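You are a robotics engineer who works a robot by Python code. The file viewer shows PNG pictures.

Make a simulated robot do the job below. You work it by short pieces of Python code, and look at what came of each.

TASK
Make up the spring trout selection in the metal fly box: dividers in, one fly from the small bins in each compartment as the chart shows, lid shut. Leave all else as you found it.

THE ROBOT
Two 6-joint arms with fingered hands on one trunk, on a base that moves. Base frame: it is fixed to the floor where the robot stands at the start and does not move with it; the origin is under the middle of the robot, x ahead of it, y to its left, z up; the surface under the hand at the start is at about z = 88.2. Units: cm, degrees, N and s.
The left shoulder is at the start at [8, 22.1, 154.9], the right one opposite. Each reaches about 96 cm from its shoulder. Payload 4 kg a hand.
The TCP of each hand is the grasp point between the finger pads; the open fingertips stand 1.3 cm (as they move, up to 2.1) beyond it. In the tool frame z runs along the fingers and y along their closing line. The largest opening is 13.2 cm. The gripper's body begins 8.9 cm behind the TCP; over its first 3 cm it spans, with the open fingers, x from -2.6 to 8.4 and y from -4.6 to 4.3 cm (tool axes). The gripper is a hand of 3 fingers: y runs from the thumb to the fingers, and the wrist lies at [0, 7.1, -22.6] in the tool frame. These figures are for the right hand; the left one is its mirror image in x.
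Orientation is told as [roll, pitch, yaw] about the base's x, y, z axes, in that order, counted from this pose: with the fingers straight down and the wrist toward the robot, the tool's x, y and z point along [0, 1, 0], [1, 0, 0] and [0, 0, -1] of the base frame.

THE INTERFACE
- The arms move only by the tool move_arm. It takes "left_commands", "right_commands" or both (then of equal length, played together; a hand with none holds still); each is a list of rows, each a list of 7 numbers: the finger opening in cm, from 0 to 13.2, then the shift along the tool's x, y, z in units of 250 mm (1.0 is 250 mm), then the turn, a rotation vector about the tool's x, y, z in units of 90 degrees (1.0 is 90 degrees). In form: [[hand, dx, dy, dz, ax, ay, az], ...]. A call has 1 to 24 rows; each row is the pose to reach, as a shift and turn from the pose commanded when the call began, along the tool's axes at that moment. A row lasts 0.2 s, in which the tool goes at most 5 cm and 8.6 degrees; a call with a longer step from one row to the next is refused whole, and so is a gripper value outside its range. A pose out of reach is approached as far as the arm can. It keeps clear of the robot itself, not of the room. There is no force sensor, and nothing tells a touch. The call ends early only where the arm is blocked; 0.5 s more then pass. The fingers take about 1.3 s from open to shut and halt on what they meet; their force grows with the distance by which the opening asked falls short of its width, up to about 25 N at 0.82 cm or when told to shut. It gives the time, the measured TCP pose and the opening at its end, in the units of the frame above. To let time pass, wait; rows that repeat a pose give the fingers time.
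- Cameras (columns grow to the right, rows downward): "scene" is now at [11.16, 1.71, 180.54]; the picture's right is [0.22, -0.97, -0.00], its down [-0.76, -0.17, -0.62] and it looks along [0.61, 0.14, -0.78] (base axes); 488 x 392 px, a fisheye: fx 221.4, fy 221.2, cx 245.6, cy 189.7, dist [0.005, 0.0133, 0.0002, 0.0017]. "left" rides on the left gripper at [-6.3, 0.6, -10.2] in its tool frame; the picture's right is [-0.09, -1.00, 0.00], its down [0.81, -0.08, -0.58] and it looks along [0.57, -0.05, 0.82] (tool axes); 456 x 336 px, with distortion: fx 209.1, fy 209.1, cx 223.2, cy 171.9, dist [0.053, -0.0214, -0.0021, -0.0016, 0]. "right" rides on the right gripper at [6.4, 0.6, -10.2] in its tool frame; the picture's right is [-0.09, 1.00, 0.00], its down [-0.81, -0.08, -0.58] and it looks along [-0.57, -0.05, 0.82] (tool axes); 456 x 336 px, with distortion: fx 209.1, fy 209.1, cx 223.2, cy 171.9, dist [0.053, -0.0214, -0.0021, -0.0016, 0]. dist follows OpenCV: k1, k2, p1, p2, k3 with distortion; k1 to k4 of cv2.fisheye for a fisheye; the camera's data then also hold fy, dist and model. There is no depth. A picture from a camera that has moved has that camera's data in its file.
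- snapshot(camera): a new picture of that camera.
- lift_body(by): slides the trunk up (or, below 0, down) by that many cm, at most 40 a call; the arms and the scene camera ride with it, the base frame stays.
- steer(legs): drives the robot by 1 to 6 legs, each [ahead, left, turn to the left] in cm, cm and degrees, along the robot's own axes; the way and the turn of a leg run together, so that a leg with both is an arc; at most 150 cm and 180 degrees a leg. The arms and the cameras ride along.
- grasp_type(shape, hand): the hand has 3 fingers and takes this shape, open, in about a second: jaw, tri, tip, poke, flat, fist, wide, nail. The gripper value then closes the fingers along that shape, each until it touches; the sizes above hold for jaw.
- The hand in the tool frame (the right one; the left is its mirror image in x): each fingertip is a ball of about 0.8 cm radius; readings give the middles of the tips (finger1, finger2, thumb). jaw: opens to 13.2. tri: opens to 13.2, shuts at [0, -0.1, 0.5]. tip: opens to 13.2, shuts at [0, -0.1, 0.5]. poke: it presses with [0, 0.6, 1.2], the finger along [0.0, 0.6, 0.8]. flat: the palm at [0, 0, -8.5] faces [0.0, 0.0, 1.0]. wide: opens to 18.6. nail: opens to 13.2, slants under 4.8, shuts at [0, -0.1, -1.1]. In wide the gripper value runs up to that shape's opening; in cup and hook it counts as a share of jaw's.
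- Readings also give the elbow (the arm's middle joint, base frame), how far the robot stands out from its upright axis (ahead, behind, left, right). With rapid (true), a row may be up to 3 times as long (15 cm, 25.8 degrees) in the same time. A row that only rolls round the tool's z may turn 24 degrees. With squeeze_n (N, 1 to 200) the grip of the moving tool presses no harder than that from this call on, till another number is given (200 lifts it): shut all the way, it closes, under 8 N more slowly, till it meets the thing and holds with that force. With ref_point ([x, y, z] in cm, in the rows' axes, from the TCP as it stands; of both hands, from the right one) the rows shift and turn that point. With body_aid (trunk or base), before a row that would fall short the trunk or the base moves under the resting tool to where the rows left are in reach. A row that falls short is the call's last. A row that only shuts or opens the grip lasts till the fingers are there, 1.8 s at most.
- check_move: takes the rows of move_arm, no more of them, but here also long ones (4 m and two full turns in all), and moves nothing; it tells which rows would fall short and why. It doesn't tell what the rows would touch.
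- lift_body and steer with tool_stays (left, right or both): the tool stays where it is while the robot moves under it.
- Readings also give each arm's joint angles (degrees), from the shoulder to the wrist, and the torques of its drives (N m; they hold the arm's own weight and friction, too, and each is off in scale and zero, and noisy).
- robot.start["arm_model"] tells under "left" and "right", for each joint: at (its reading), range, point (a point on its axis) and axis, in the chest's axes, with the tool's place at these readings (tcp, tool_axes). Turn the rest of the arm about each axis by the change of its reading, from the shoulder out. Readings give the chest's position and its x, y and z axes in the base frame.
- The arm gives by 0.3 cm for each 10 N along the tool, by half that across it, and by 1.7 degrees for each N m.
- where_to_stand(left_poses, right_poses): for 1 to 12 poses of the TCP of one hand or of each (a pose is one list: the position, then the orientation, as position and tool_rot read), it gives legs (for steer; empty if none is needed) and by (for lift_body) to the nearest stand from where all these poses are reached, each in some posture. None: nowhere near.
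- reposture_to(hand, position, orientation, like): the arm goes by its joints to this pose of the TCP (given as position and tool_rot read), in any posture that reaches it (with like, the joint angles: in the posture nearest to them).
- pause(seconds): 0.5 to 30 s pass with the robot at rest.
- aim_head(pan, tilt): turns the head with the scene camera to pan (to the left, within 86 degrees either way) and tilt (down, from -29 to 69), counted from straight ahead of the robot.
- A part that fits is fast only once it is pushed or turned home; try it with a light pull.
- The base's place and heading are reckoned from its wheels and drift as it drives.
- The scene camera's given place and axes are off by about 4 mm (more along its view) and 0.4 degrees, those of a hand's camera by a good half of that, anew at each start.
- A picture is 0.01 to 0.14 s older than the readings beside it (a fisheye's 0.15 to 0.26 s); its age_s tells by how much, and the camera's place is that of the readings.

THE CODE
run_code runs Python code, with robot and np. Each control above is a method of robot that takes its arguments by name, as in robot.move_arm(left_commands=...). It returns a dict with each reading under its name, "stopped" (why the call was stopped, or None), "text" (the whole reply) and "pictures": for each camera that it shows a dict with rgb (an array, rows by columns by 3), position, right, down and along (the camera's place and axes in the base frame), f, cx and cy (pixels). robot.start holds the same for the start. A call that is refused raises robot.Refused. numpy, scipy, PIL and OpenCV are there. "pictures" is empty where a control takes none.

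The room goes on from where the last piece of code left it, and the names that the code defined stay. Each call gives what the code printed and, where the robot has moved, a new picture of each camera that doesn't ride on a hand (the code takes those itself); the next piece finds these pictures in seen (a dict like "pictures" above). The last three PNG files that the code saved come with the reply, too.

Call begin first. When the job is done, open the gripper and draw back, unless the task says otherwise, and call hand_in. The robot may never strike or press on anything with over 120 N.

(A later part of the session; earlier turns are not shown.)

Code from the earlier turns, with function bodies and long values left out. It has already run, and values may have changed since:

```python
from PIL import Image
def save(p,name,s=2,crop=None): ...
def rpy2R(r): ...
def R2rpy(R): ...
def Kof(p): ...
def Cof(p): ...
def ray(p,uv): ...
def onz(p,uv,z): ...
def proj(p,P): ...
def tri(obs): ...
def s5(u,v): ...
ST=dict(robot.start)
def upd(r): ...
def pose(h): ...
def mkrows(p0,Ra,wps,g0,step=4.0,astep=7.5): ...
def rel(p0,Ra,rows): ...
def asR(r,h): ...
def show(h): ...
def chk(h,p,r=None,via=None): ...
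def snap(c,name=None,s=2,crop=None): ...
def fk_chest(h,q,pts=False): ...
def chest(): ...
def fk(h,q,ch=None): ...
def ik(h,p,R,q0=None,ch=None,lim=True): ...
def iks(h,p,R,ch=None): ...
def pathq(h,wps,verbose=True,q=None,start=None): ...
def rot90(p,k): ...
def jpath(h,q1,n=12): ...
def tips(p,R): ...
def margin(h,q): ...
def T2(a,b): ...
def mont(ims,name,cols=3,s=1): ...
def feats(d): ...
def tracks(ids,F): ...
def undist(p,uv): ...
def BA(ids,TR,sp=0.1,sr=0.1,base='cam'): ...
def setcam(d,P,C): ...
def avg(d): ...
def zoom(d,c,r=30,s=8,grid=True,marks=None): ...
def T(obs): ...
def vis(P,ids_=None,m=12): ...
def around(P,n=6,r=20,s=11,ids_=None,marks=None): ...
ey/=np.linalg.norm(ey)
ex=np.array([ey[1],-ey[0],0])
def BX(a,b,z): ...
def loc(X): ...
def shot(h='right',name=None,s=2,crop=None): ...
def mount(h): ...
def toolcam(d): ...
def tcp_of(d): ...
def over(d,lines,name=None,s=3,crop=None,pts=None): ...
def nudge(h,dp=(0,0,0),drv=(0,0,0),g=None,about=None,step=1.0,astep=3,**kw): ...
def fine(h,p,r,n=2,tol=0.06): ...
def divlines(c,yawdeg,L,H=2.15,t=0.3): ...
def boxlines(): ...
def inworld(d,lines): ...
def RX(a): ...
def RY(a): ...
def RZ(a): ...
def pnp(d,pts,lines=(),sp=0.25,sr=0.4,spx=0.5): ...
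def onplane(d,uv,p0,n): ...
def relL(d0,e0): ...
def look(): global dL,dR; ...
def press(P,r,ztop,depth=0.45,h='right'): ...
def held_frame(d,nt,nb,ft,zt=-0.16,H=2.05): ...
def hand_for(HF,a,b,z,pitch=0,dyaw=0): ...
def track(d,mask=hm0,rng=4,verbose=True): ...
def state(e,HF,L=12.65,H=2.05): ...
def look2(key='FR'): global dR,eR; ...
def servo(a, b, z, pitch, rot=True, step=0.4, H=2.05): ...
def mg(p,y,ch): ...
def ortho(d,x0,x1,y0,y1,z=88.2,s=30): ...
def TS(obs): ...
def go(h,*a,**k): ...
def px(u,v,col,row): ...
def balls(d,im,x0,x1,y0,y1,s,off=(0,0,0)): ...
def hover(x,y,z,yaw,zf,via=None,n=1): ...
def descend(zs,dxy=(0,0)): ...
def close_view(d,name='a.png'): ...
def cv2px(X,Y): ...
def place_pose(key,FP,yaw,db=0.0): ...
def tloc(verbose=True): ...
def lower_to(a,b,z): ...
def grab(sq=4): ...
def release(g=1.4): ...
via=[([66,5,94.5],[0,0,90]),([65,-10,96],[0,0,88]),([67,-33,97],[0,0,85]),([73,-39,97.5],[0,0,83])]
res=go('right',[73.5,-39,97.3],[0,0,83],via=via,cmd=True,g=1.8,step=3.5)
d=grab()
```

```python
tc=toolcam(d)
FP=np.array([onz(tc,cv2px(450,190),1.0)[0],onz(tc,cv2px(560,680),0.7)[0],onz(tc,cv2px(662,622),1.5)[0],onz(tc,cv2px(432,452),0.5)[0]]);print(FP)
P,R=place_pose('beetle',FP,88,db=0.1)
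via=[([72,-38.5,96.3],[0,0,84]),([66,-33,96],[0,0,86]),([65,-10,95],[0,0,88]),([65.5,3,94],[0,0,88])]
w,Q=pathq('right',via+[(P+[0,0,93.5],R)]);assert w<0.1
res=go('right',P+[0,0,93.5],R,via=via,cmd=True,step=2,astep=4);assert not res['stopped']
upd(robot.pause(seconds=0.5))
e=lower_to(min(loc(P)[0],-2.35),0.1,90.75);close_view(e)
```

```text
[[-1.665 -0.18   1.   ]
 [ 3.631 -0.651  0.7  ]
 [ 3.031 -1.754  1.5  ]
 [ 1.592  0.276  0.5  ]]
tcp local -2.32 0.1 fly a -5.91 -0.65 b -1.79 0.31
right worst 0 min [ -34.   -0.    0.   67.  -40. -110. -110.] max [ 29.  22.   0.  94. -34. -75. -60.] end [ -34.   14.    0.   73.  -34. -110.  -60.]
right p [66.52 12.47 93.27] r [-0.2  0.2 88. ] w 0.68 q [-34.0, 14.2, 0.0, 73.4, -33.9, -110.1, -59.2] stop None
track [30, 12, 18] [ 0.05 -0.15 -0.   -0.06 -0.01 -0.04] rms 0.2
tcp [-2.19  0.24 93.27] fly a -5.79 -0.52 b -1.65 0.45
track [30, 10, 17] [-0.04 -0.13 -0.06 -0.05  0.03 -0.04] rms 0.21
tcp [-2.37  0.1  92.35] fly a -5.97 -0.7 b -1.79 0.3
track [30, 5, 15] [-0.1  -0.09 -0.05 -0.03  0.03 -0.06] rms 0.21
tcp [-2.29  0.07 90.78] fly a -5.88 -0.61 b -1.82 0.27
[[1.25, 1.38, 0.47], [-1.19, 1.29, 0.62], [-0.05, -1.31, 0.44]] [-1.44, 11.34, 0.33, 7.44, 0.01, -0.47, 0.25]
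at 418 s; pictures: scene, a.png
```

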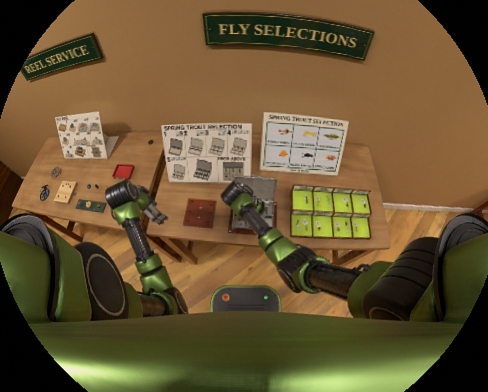

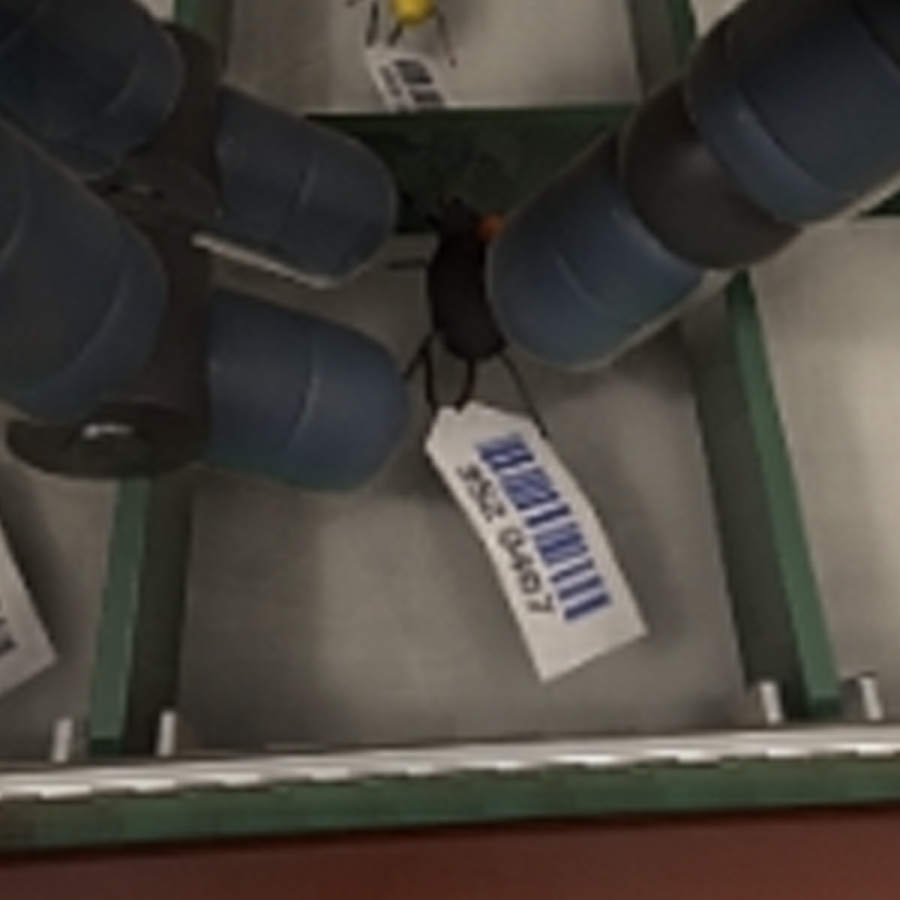

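```python
d=release(1.5);Image.open('a.png').save('b.png')
via=[([65,3,94.5],[0,0,88]),([64,-10,95],[0,0,88])]
w,Q=pathq('right',via+[([63.9,-31.9,93],[0,0,86])]);assert w<0.1
res=go('right',[63.9,-31.9,94],[0,0,86],via=via,cmd=True,g=1.8,step=3);assert not res['stopped']
d=hover(63.9,-31.9,92.5,86,88.85)
```

```text
[[1.18, 1.56, 0.56], [-1.2, 1.56, 0.52], [0.02, -1.67, 0.42]]
right worst 0 min [ -31.   -2.    0.   79.  -40. -110. -107.] max [ 26.  11.   0.  96. -35. -76. -64.] end [  26.    5.    0.   85.  -38.  -76. -107.]
right p [ 63.9  -31.76  93.75] r [ 0.1  0.  85.8] w 1.84 q [26.2, 3.9, 0.0, 87.4, -37.7, -77.1, -107.8] stop None
fine err [-0.01  0.11  0.04] [-0.06 -0.    0.17]
at 430 s; pictures: scene, b.png, a.png
```

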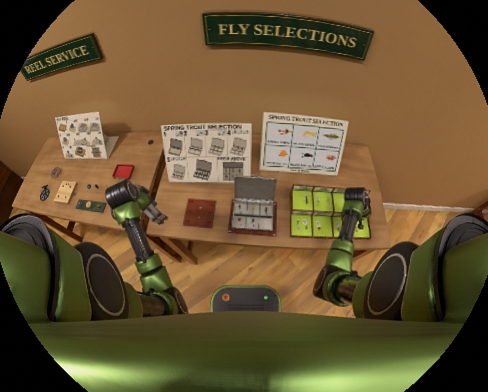

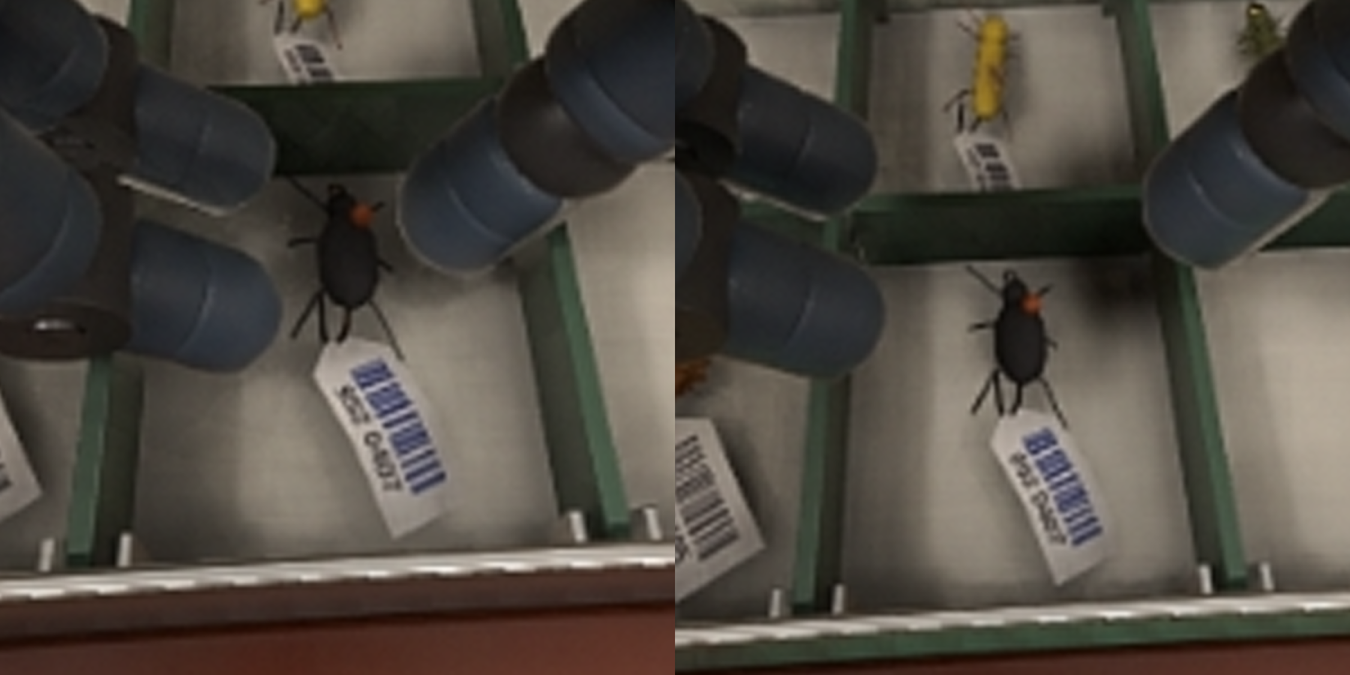

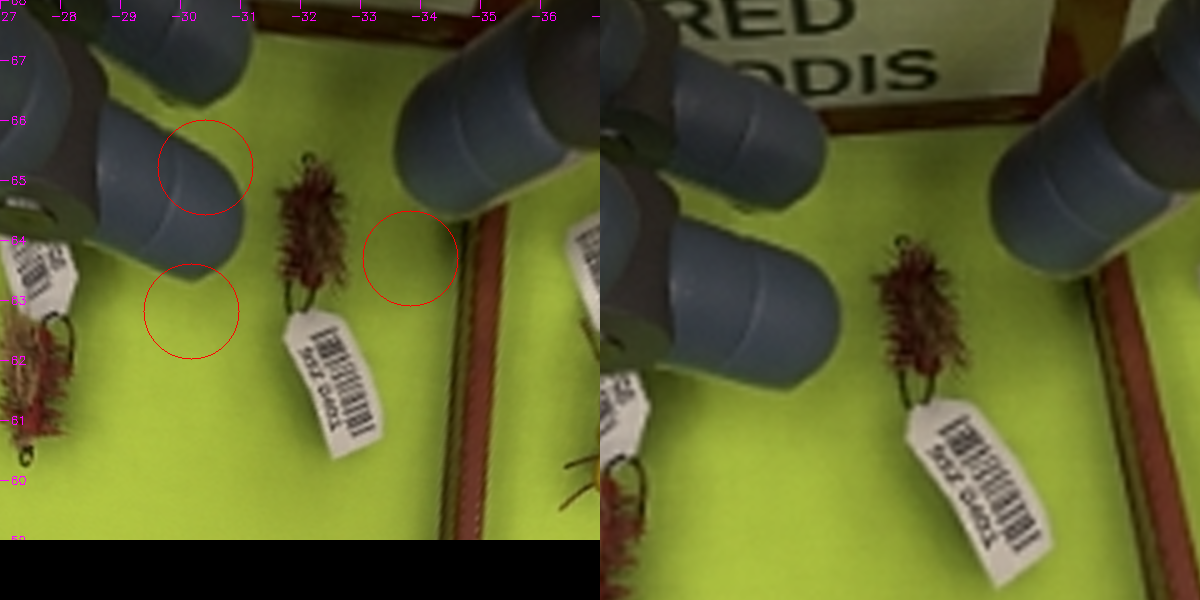

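```python
d=descend([90.8,90.2],dxy=(0.15,0.25))
d=descend([89.65],dxy=(0,0.35));close_view(d,'c.png')
d=grab()
```

```text
90.8 [ 64.06 -31.59  90.88] [9.74 8.01 0.14] [[1.23, 1.73, 0.51], [-1.18, 1.67, 0.55], [0.09, -1.84, 0.38]]
90.2 [ 64.21 -31.66  90.35] [8.48 7.71 0.18] [[1.23, 1.73, 0.51], [-1.18, 1.67, 0.55], [0.09, -1.84, 0.38]]
89.65 [ 64.16 -31.35  89.65] [ 8.28  8.18 -0.02] [[1.18, 1.6, 0.47], [-1.18, 1.67, 0.55], [0.09, -1.84, 0.38]]
[[1.16, 1.25, 0.52], [-1.25, 1.12, 0.52], [0.12, -1.4, 0.44]] 0.88
[[1.23, 1.16, 0.5], [-1.25, 1.12, 0.52], [-0.04, -1.28, 0.29]] 0.85
at 437 s; pictures: scene, c.png, b.png, a.png
```

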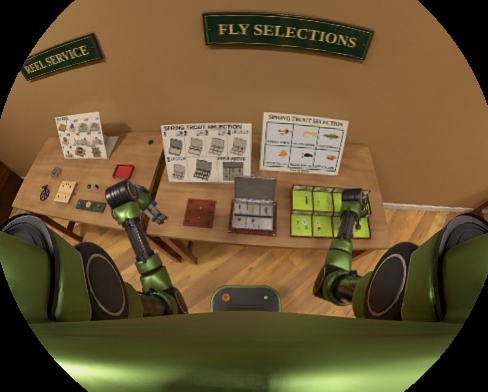

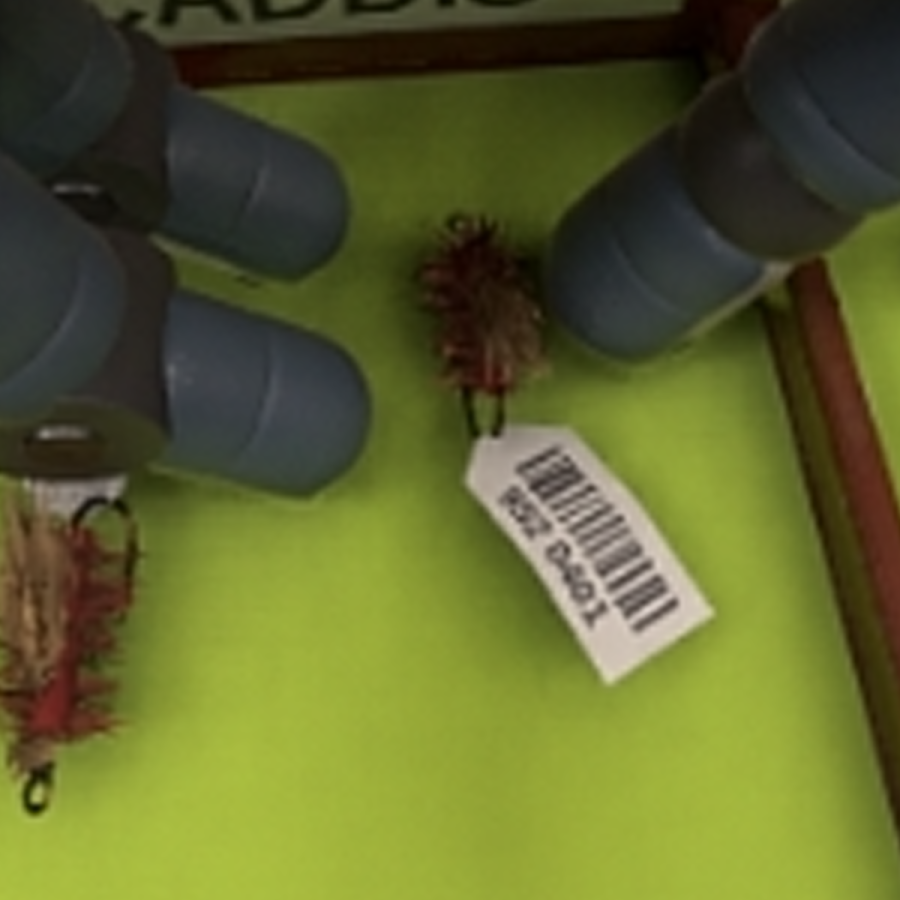

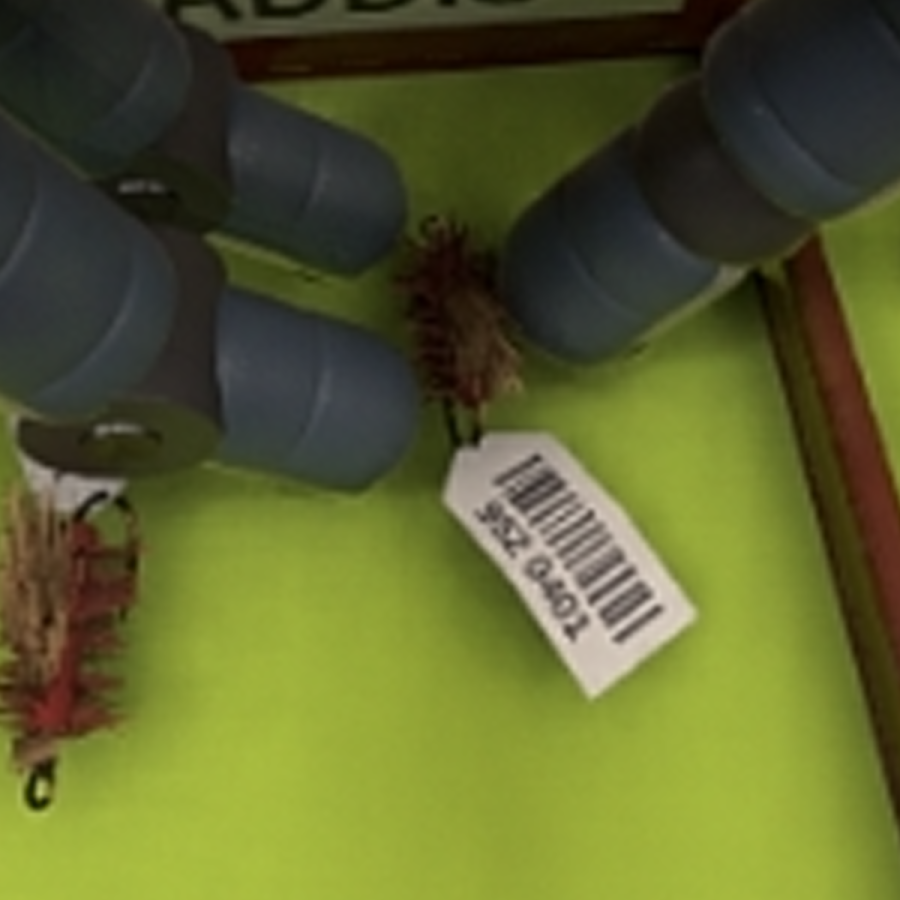

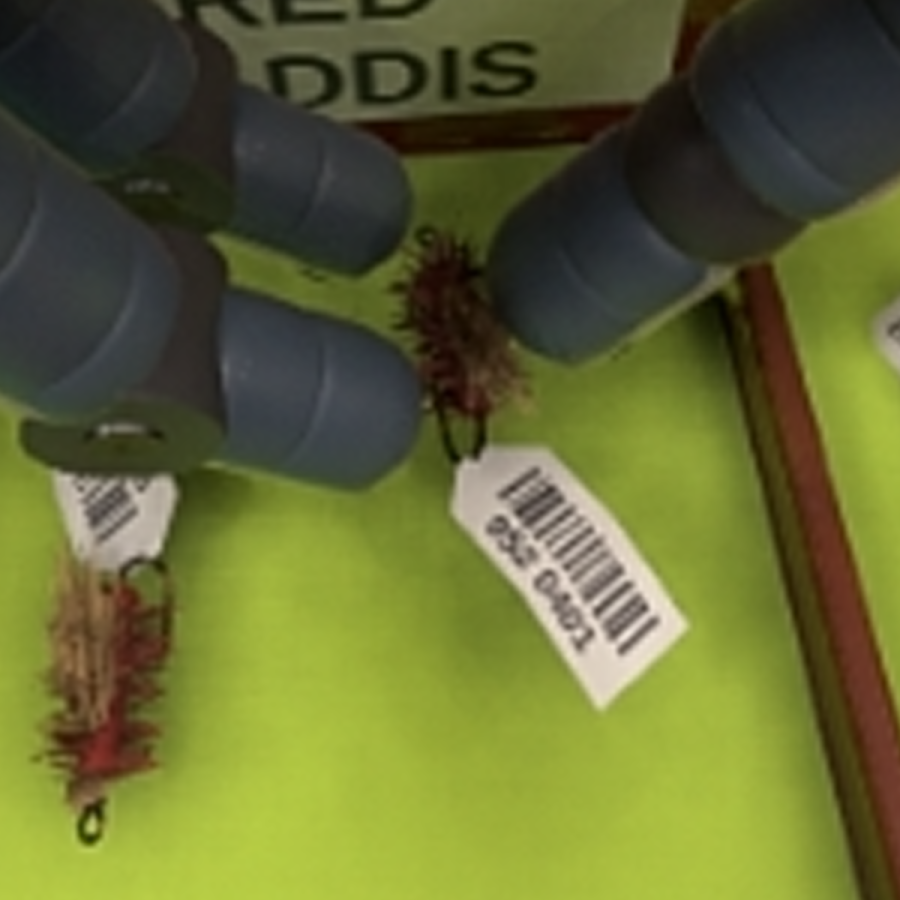

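```python
a=d;upd(robot.pause(seconds=4));d=shot();print(ST['right_fingertips'],ST['right_grip_width'])
mont([close_view(a),close_view(d)],'a.png',2,0.75)
```

```text
[[1.22, 0.95, 0.46], [-1.27, 0.98, 0.45], [0.0, -1.31, 0.37]] 0.76
at 441 s; pictures: scene, a.png
```

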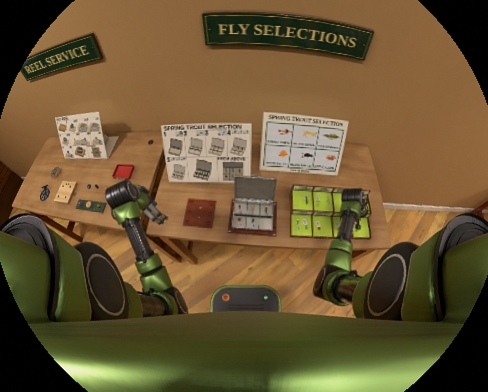

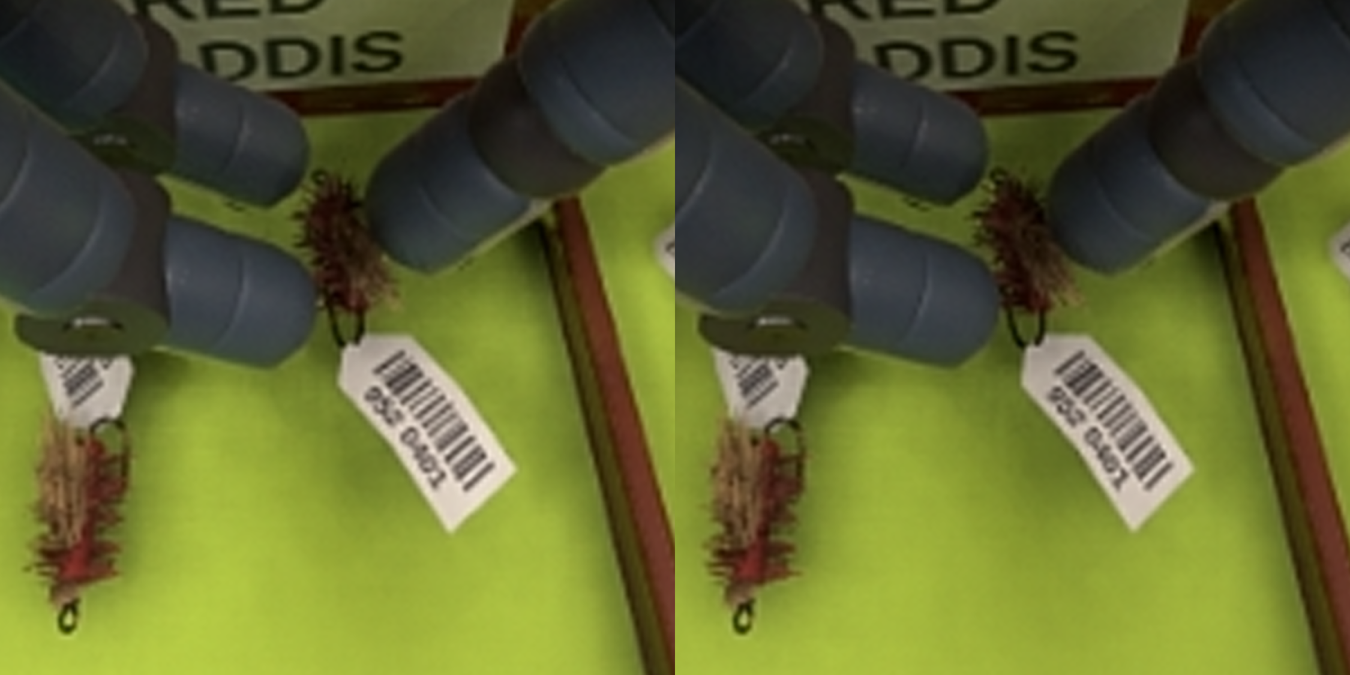

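```python
a=d
for k in range(3):
    upd(robot.pause(seconds=2));d=shot();print(ST['right_fingertips'],ST['right_grip_width'])
mont([close_view(a),close_view(d)],'a.png',2,0.75)
```

```text
[[1.18, 1.03, 0.46], [-1.27, 0.98, 0.45], [0.0, -1.31, 0.37]] 0.69
[[1.18, 1.03, 0.46], [-1.27, 0.98, 0.45], [0.0, -1.31, 0.37]] 0.69
[[1.18, 1.03, 0.46], [-1.27, 0.98, 0.45], [0.0, -1.31, 0.37]] 0.69
at 447 s; pictures: scene, a.png
```

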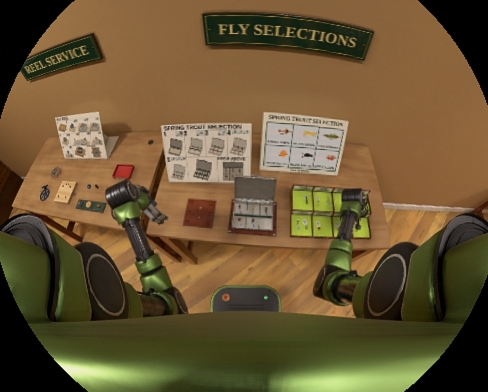

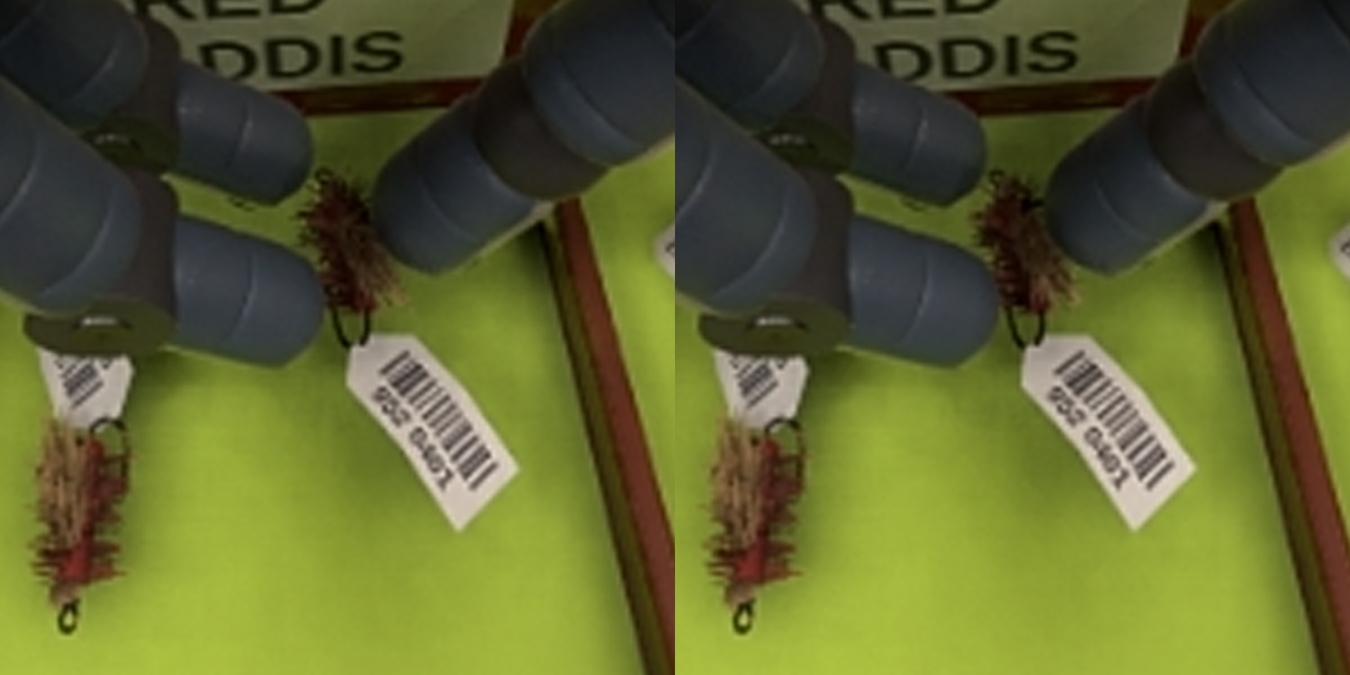

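```python
tc=toolcam(d)
FP=np.array([onz(tc,cv2px(428,228),1.0)[0],onz(tc,cv2px(613,707),0.7)[0],onz(tc,cv2px(693,625),1.2)[0],onz(tc,cv2px(462,510),0.5)[0]]);print(FP)
P,R=place_pose('caddis',FP,86,db=0.3)
P=BX(-2.35,-5.6,0)
via=[([63.8,-31.2,93.6],[0,0,86]),([64.5,-10,93.8],[0,0,86])]
w,Q=pathq('right',via+[(P+[0,0,93.5],R)]);assert w<0.1
res=go('right',P+[0,0,93.5],R,via=via,cmd=True,step=2,astep=4);assert not res['stopped']
upd(robot.pause(seconds=0.5))
e=lower_to(-2.33,-5.6,90.85);close_view(e)
```

```text
[[-1.186  0.104  1.   ]
 [ 3.88  -1.065  0.7  ]
 [ 3.159 -1.975  1.2  ]
 [ 2.165  0.049  0.5  ]]
tcp local -1.94 -5.6 fly a -5.81 -0.75 b -7.6 -5.48
right worst 0 min [ -28.   -1.    0.   80.  -40. -109. -107.] max [ 25.   9.   0.  93. -35. -77. -64.] end [ -28.    9.    0.   80.  -35. -109.  -64.]
right p [66.22  6.48 93.42] r [ 0.1  0.  85.8] w 0.69 q [-27.6, 8.9, 0.0, 80.5, -35.4, -109.2, -64.1] stop None
track [27, 6, 13] [ 0.01 -0.05 -0.02 -0.02  0.   -0.03] rms 0.13
tcp [-2.15 -5.66 93.32] fly a -6.03 -0.96 b -7.65 -5.55
track [26, 3, 11] [-0.01 -0.15 -0.   -0.05  0.01 -0.05] rms 0.16
tcp [-2.36 -5.57 92.43] fly a -6.24 -1.18 b -7.56 -5.46
track [24, 0, 11] [ 0.03 -0.13  0.05 -0.04 -0.01 -0.02] rms 0.15
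tcp [-2.36 -5.48 90.92] fly a -6.23 -1.17 b -7.48 -5.37
[[1.18, 1.03, 0.46], [-1.27, 0.98, 0.45], [0.0, -1.31, 0.37]] [-0.65, 10.05, -0.13, 8.16, -0.05, -0.36, 0.18]
at 456 s; pictures: scene, a.png
```

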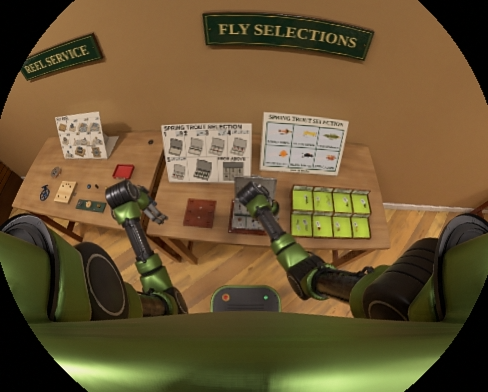

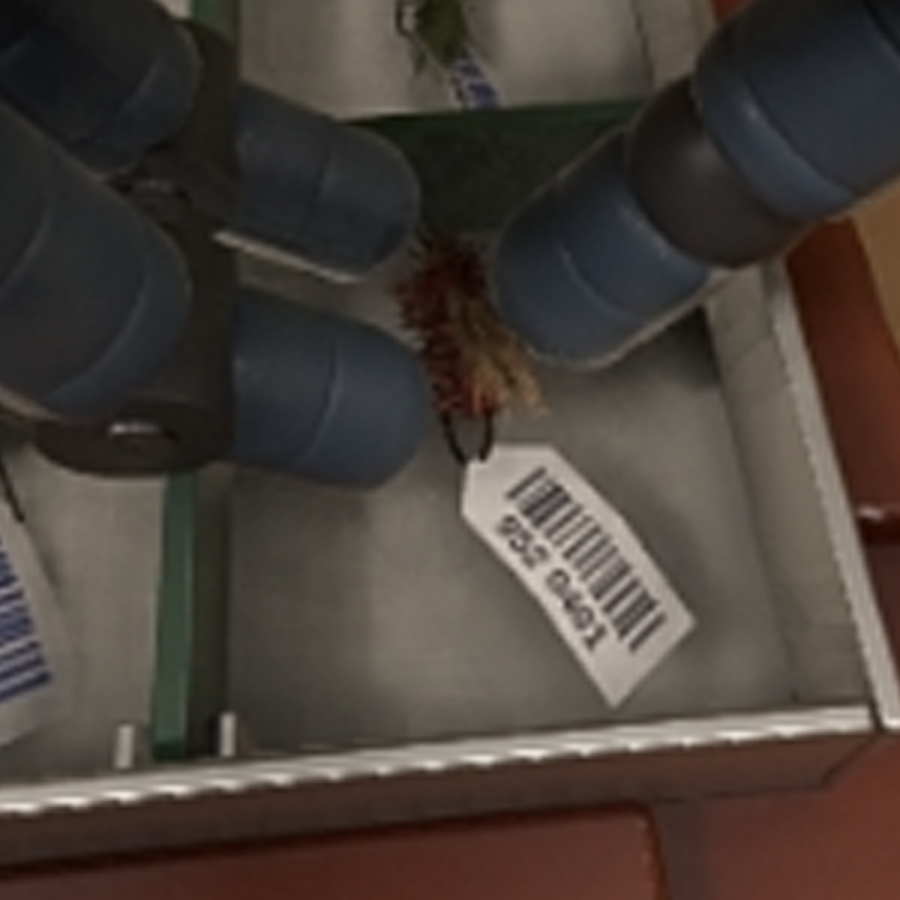

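```python
nudge('right',0.05*ex-0.08*ey+[0,0,-0.12],quiet=True)
d=release(1.5)
pathq('right',[(BX(2.5,0,97),[0,0,90])])
go('right',BX(2.5,0,97),[0,0,90],g=13,cmd=True);upd(robot.pause(seconds=1.2))
dAll=shot();save(rot90(dAll,2),'b.png',3)
```

```text
[[1.12, 1.44, 0.52], [-1.15, 1.51, 0.47], [-0.03, -1.74, 0.4]]
right worst 0 min [ -30.   13.    0.   71.  -36. -110.  -67.] max [ -28.   20.    0.   77.  -36. -110.  -65.] end [ -30.   20.    0.   71.  -36. -110.  -67.]
right p [71.44 11.91 96.97] r [-0.2  0.1 89.8] w 12.94 q [-30.6, 19.8, 0.0, 71.5, -36.3, -110.2, -66.1] stop None
at 464 s; pictures: scene, a.png, b.png
```

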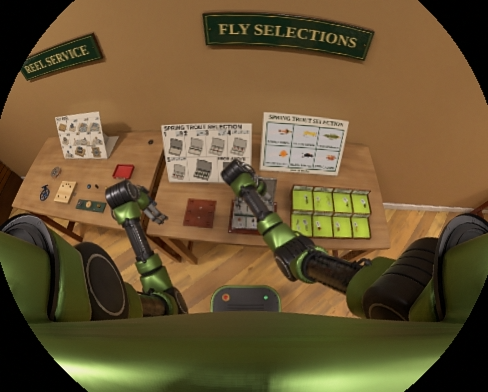

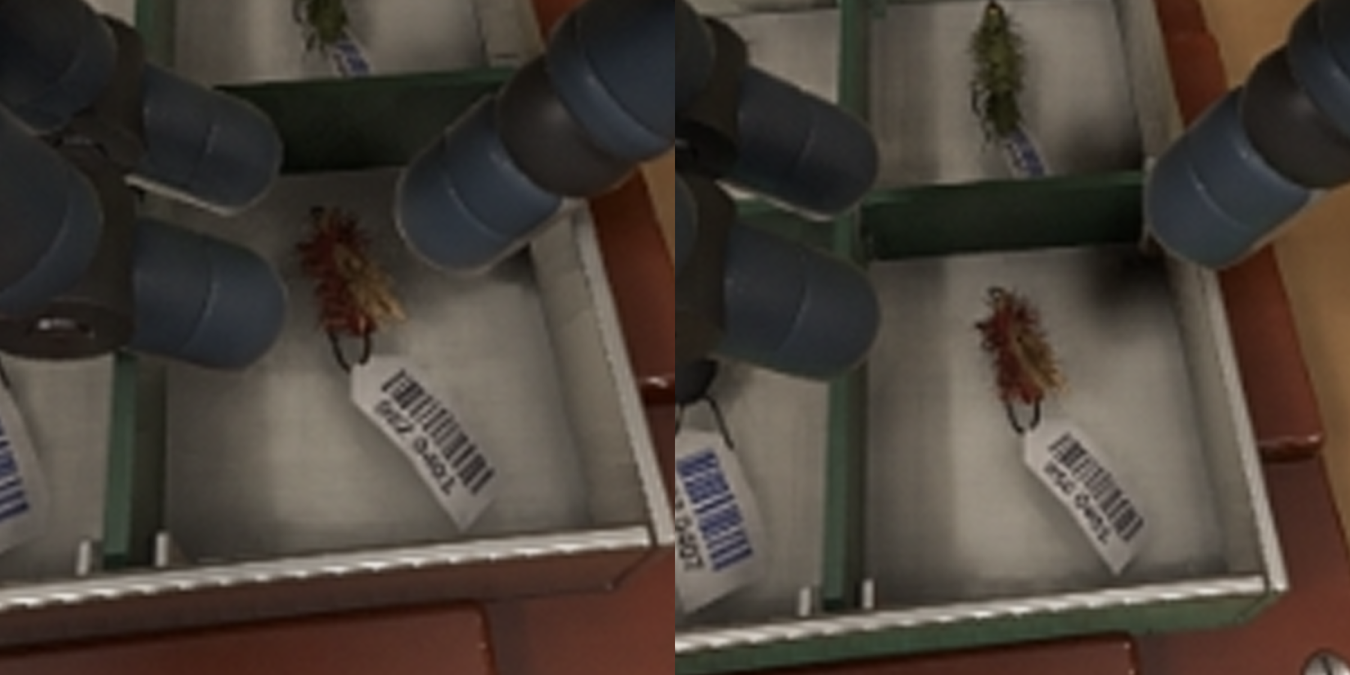

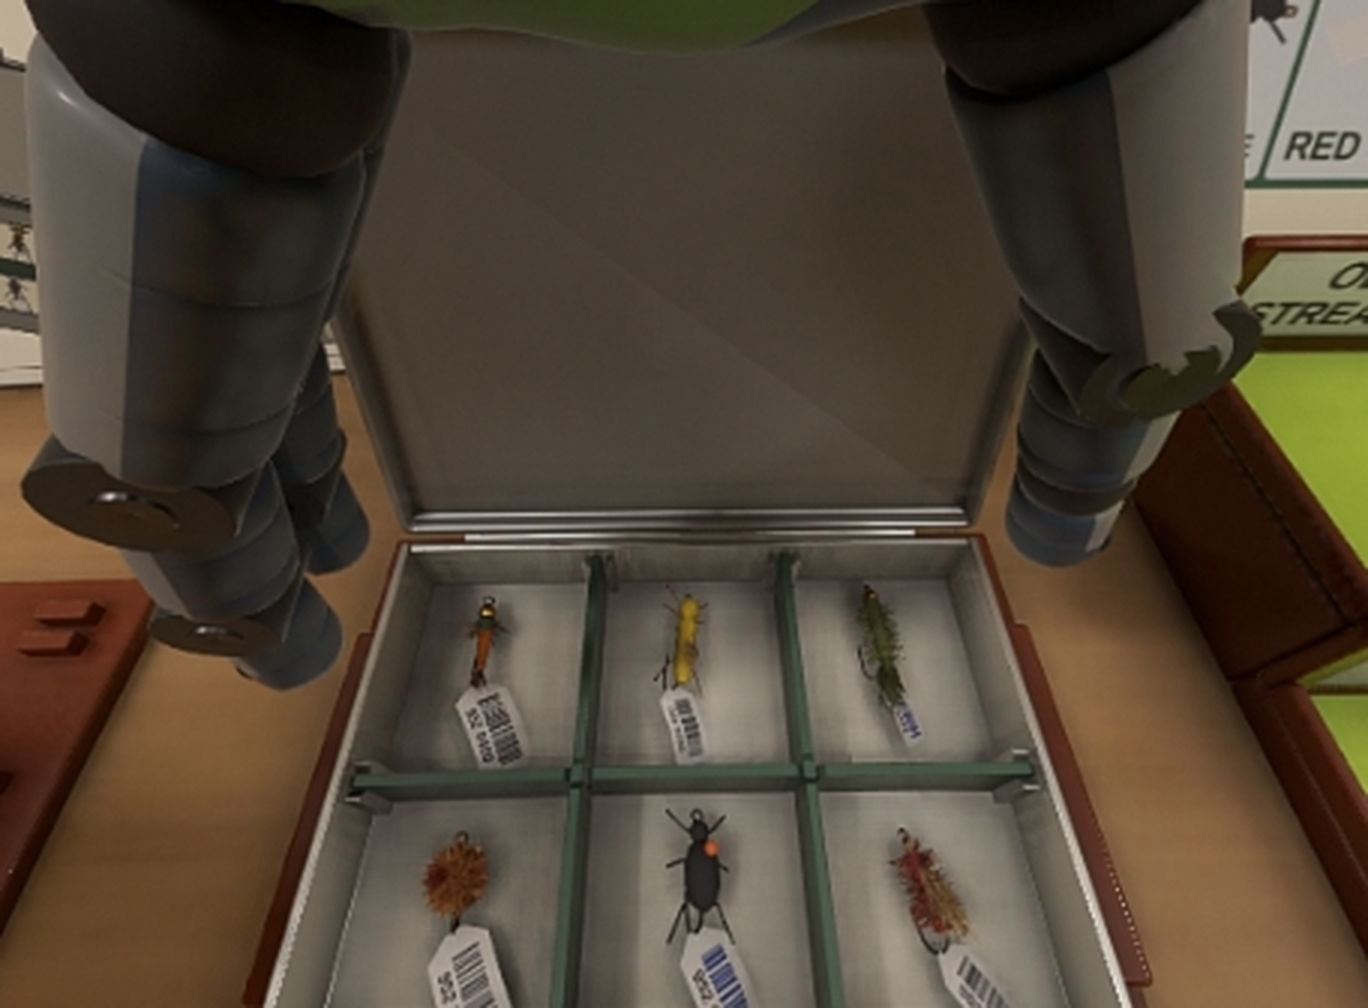

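```python
views=[(BX(-4,0,98),[0,0,110]),(BX(-4,-2,104),[0,0,150]),(BX(2,-6,109),[0,0,175.5]),(BX(10,-4,110),[0,0,175.5]),(BX(10,5,110),[0,0,175.5])]
st=pose('right');q=None
for p,r in views:
    w,Q=pathq('right',[(p,r)],q=q,start=st);q=Q[-1];st=(np.array(p,float),rpy2R(r));assert w<0.1
LV=[]
for p,r in views[:3]:
    res=go('right',p,r,cmd=True,quiet=True,g=6,step=3);assert not res['stopped']
    upd(robot.pause(seconds=0.5));LV.append(shot())
save(LV[1],'a.png',3);save(LV[2],'b.png',3)
```

```text
right worst 0 min [ -36.    8.    0.   77.  -40. -109.  -82.] max [ -32.   16.    0.   89.  -38. -106.  -72.] end [ -36.    8.    0.   89.  -40. -106.  -82.]
right worst 0 min [ -36.   -0.    0.   93.  -41. -103. -122.] max [-33.   6.   0. 109. -35. -89. -89.] end [ -33.   -0.    0.  109.  -35.  -89. -122.]
right worst 0 min [ -30.   -0.    0.  111.  -31.  -85. -158.] max [ -20.    3.    0.  114.  -16.  -80. -131.] end [ -20.    3.    0.  114.  -16.  -80. -158.]
right worst 0 min [ -19.    7.    0.  100.  -15.  -79. -159.] max [ -18.   15.    0.  109.  -15.  -78. -158.] end [ -18.   15.    0.  100.  -15.  -78. -159.]
right worst 0 min [ -28.   17.    0.   91.  -20.  -78. -156.] max [ -21.   21.    0.   97.  -17.  -78. -150.] end [ -28.   21.    0.   91.  -20.  -78. -150.]
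at 470 s; pictures: scene, a.png, b.png
```

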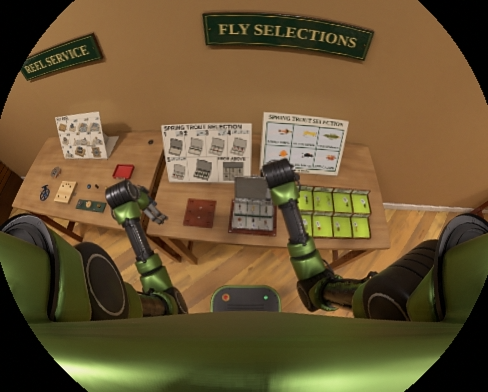

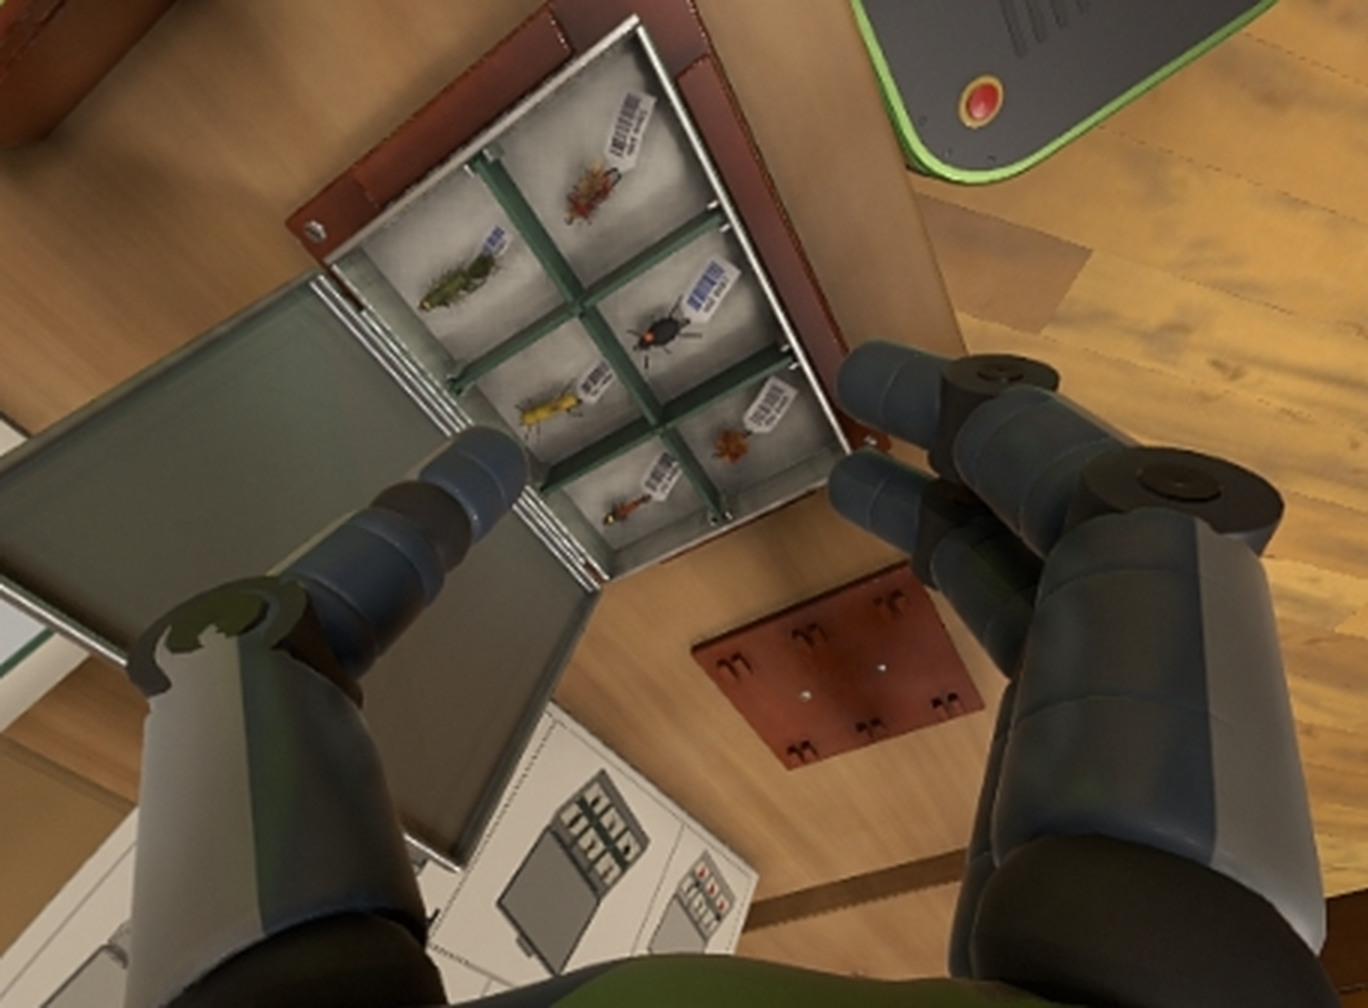

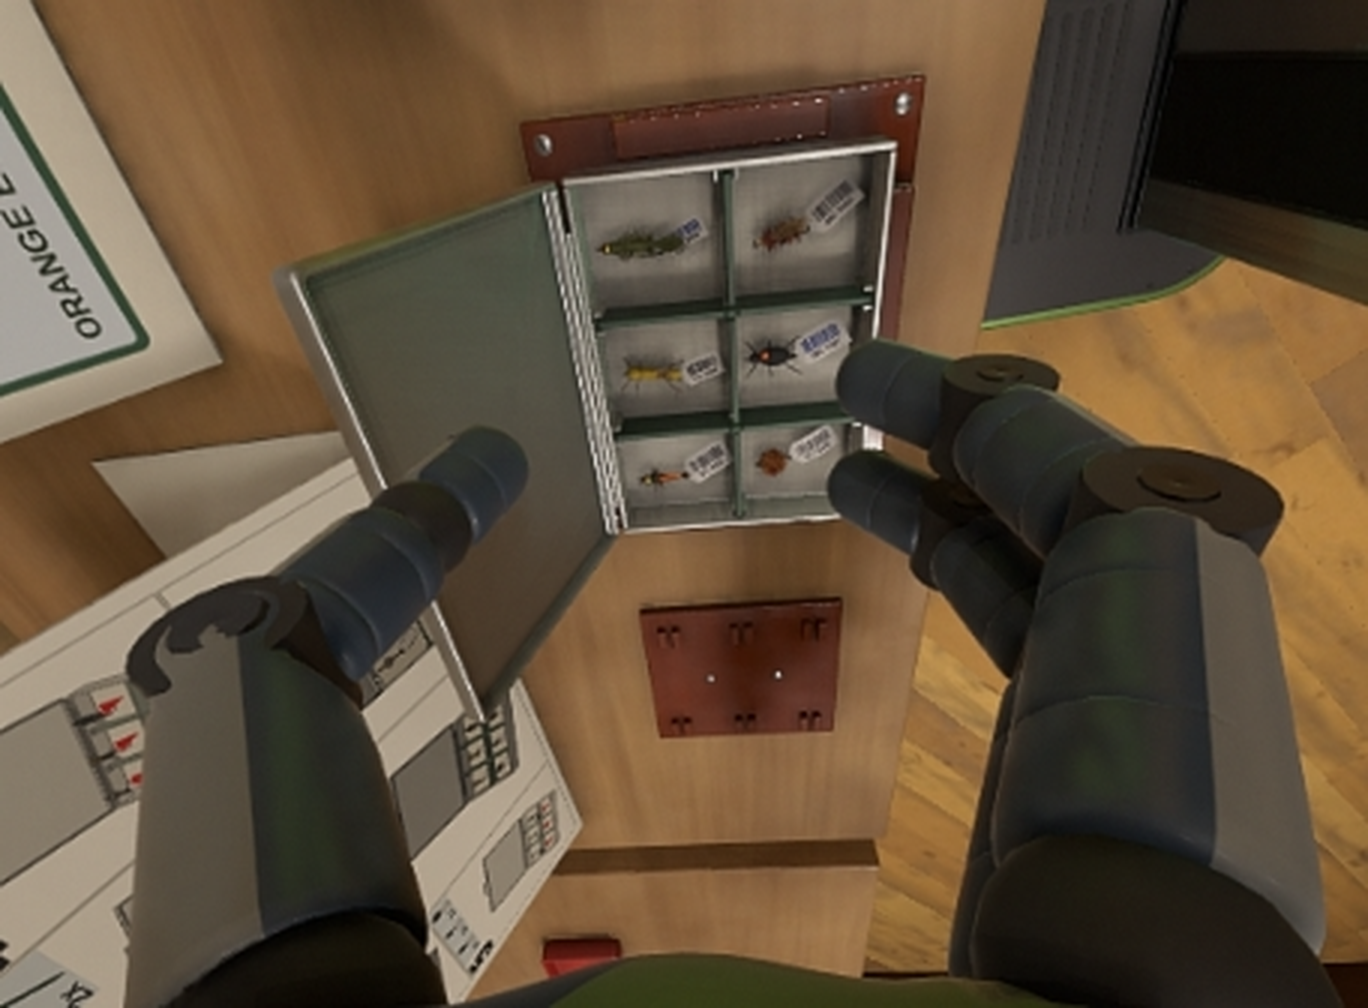

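```python
def u3(x,y): return (x/3-.33,y/3-.33)
X,e=tri([(LV[1],u3(463,870)),(LV[2],u3(486,722))]);print('top-left inner',loc(X),e)
X,e=tri([(LV[1],u3(598,588)),(LV[2],u3(616,535))]);print('bottom-left inner',loc(X),e)
X,e=tri([(LV[1],u3(320,272)),(LV[2],u3(553,183))]);print('bottom-right inner',loc(X),e)
print(loc(onplane(LV[2],u3(297,272),BX(0,-8.96,0),ey)),loc(onplane(LV[2],u3(273,272),BX(0,-8.96,0),ey)))
for p,r in [(BX(10.5,-6,110),[0,0,175.5]),(BX(10.5,2,109),[0,0,175.5])]:
    res=go('right',p,r,cmd=True,quiet=True,g=6,step=3);assert not res['stopped']
    upd(robot.pause(seconds=0.5));LV.append(shot())
save(LV[3],'a.png',3);save(LV[4],'b.png',3)
```

```text
top-left inner [ 11.52   9.13 103.04] [0.2, 0.2]
bottom-left inner [ 7.16  9.04 90.62] [0.6, 0.5]
bottom-right inner [ 7.19 -8.61 90.25] [0.5, 0.4]
[ 10.72  -8.96 104.28] [ 11.4   -8.96 104.08]
at 474 s; pictures: scene, a.png, b.png
```

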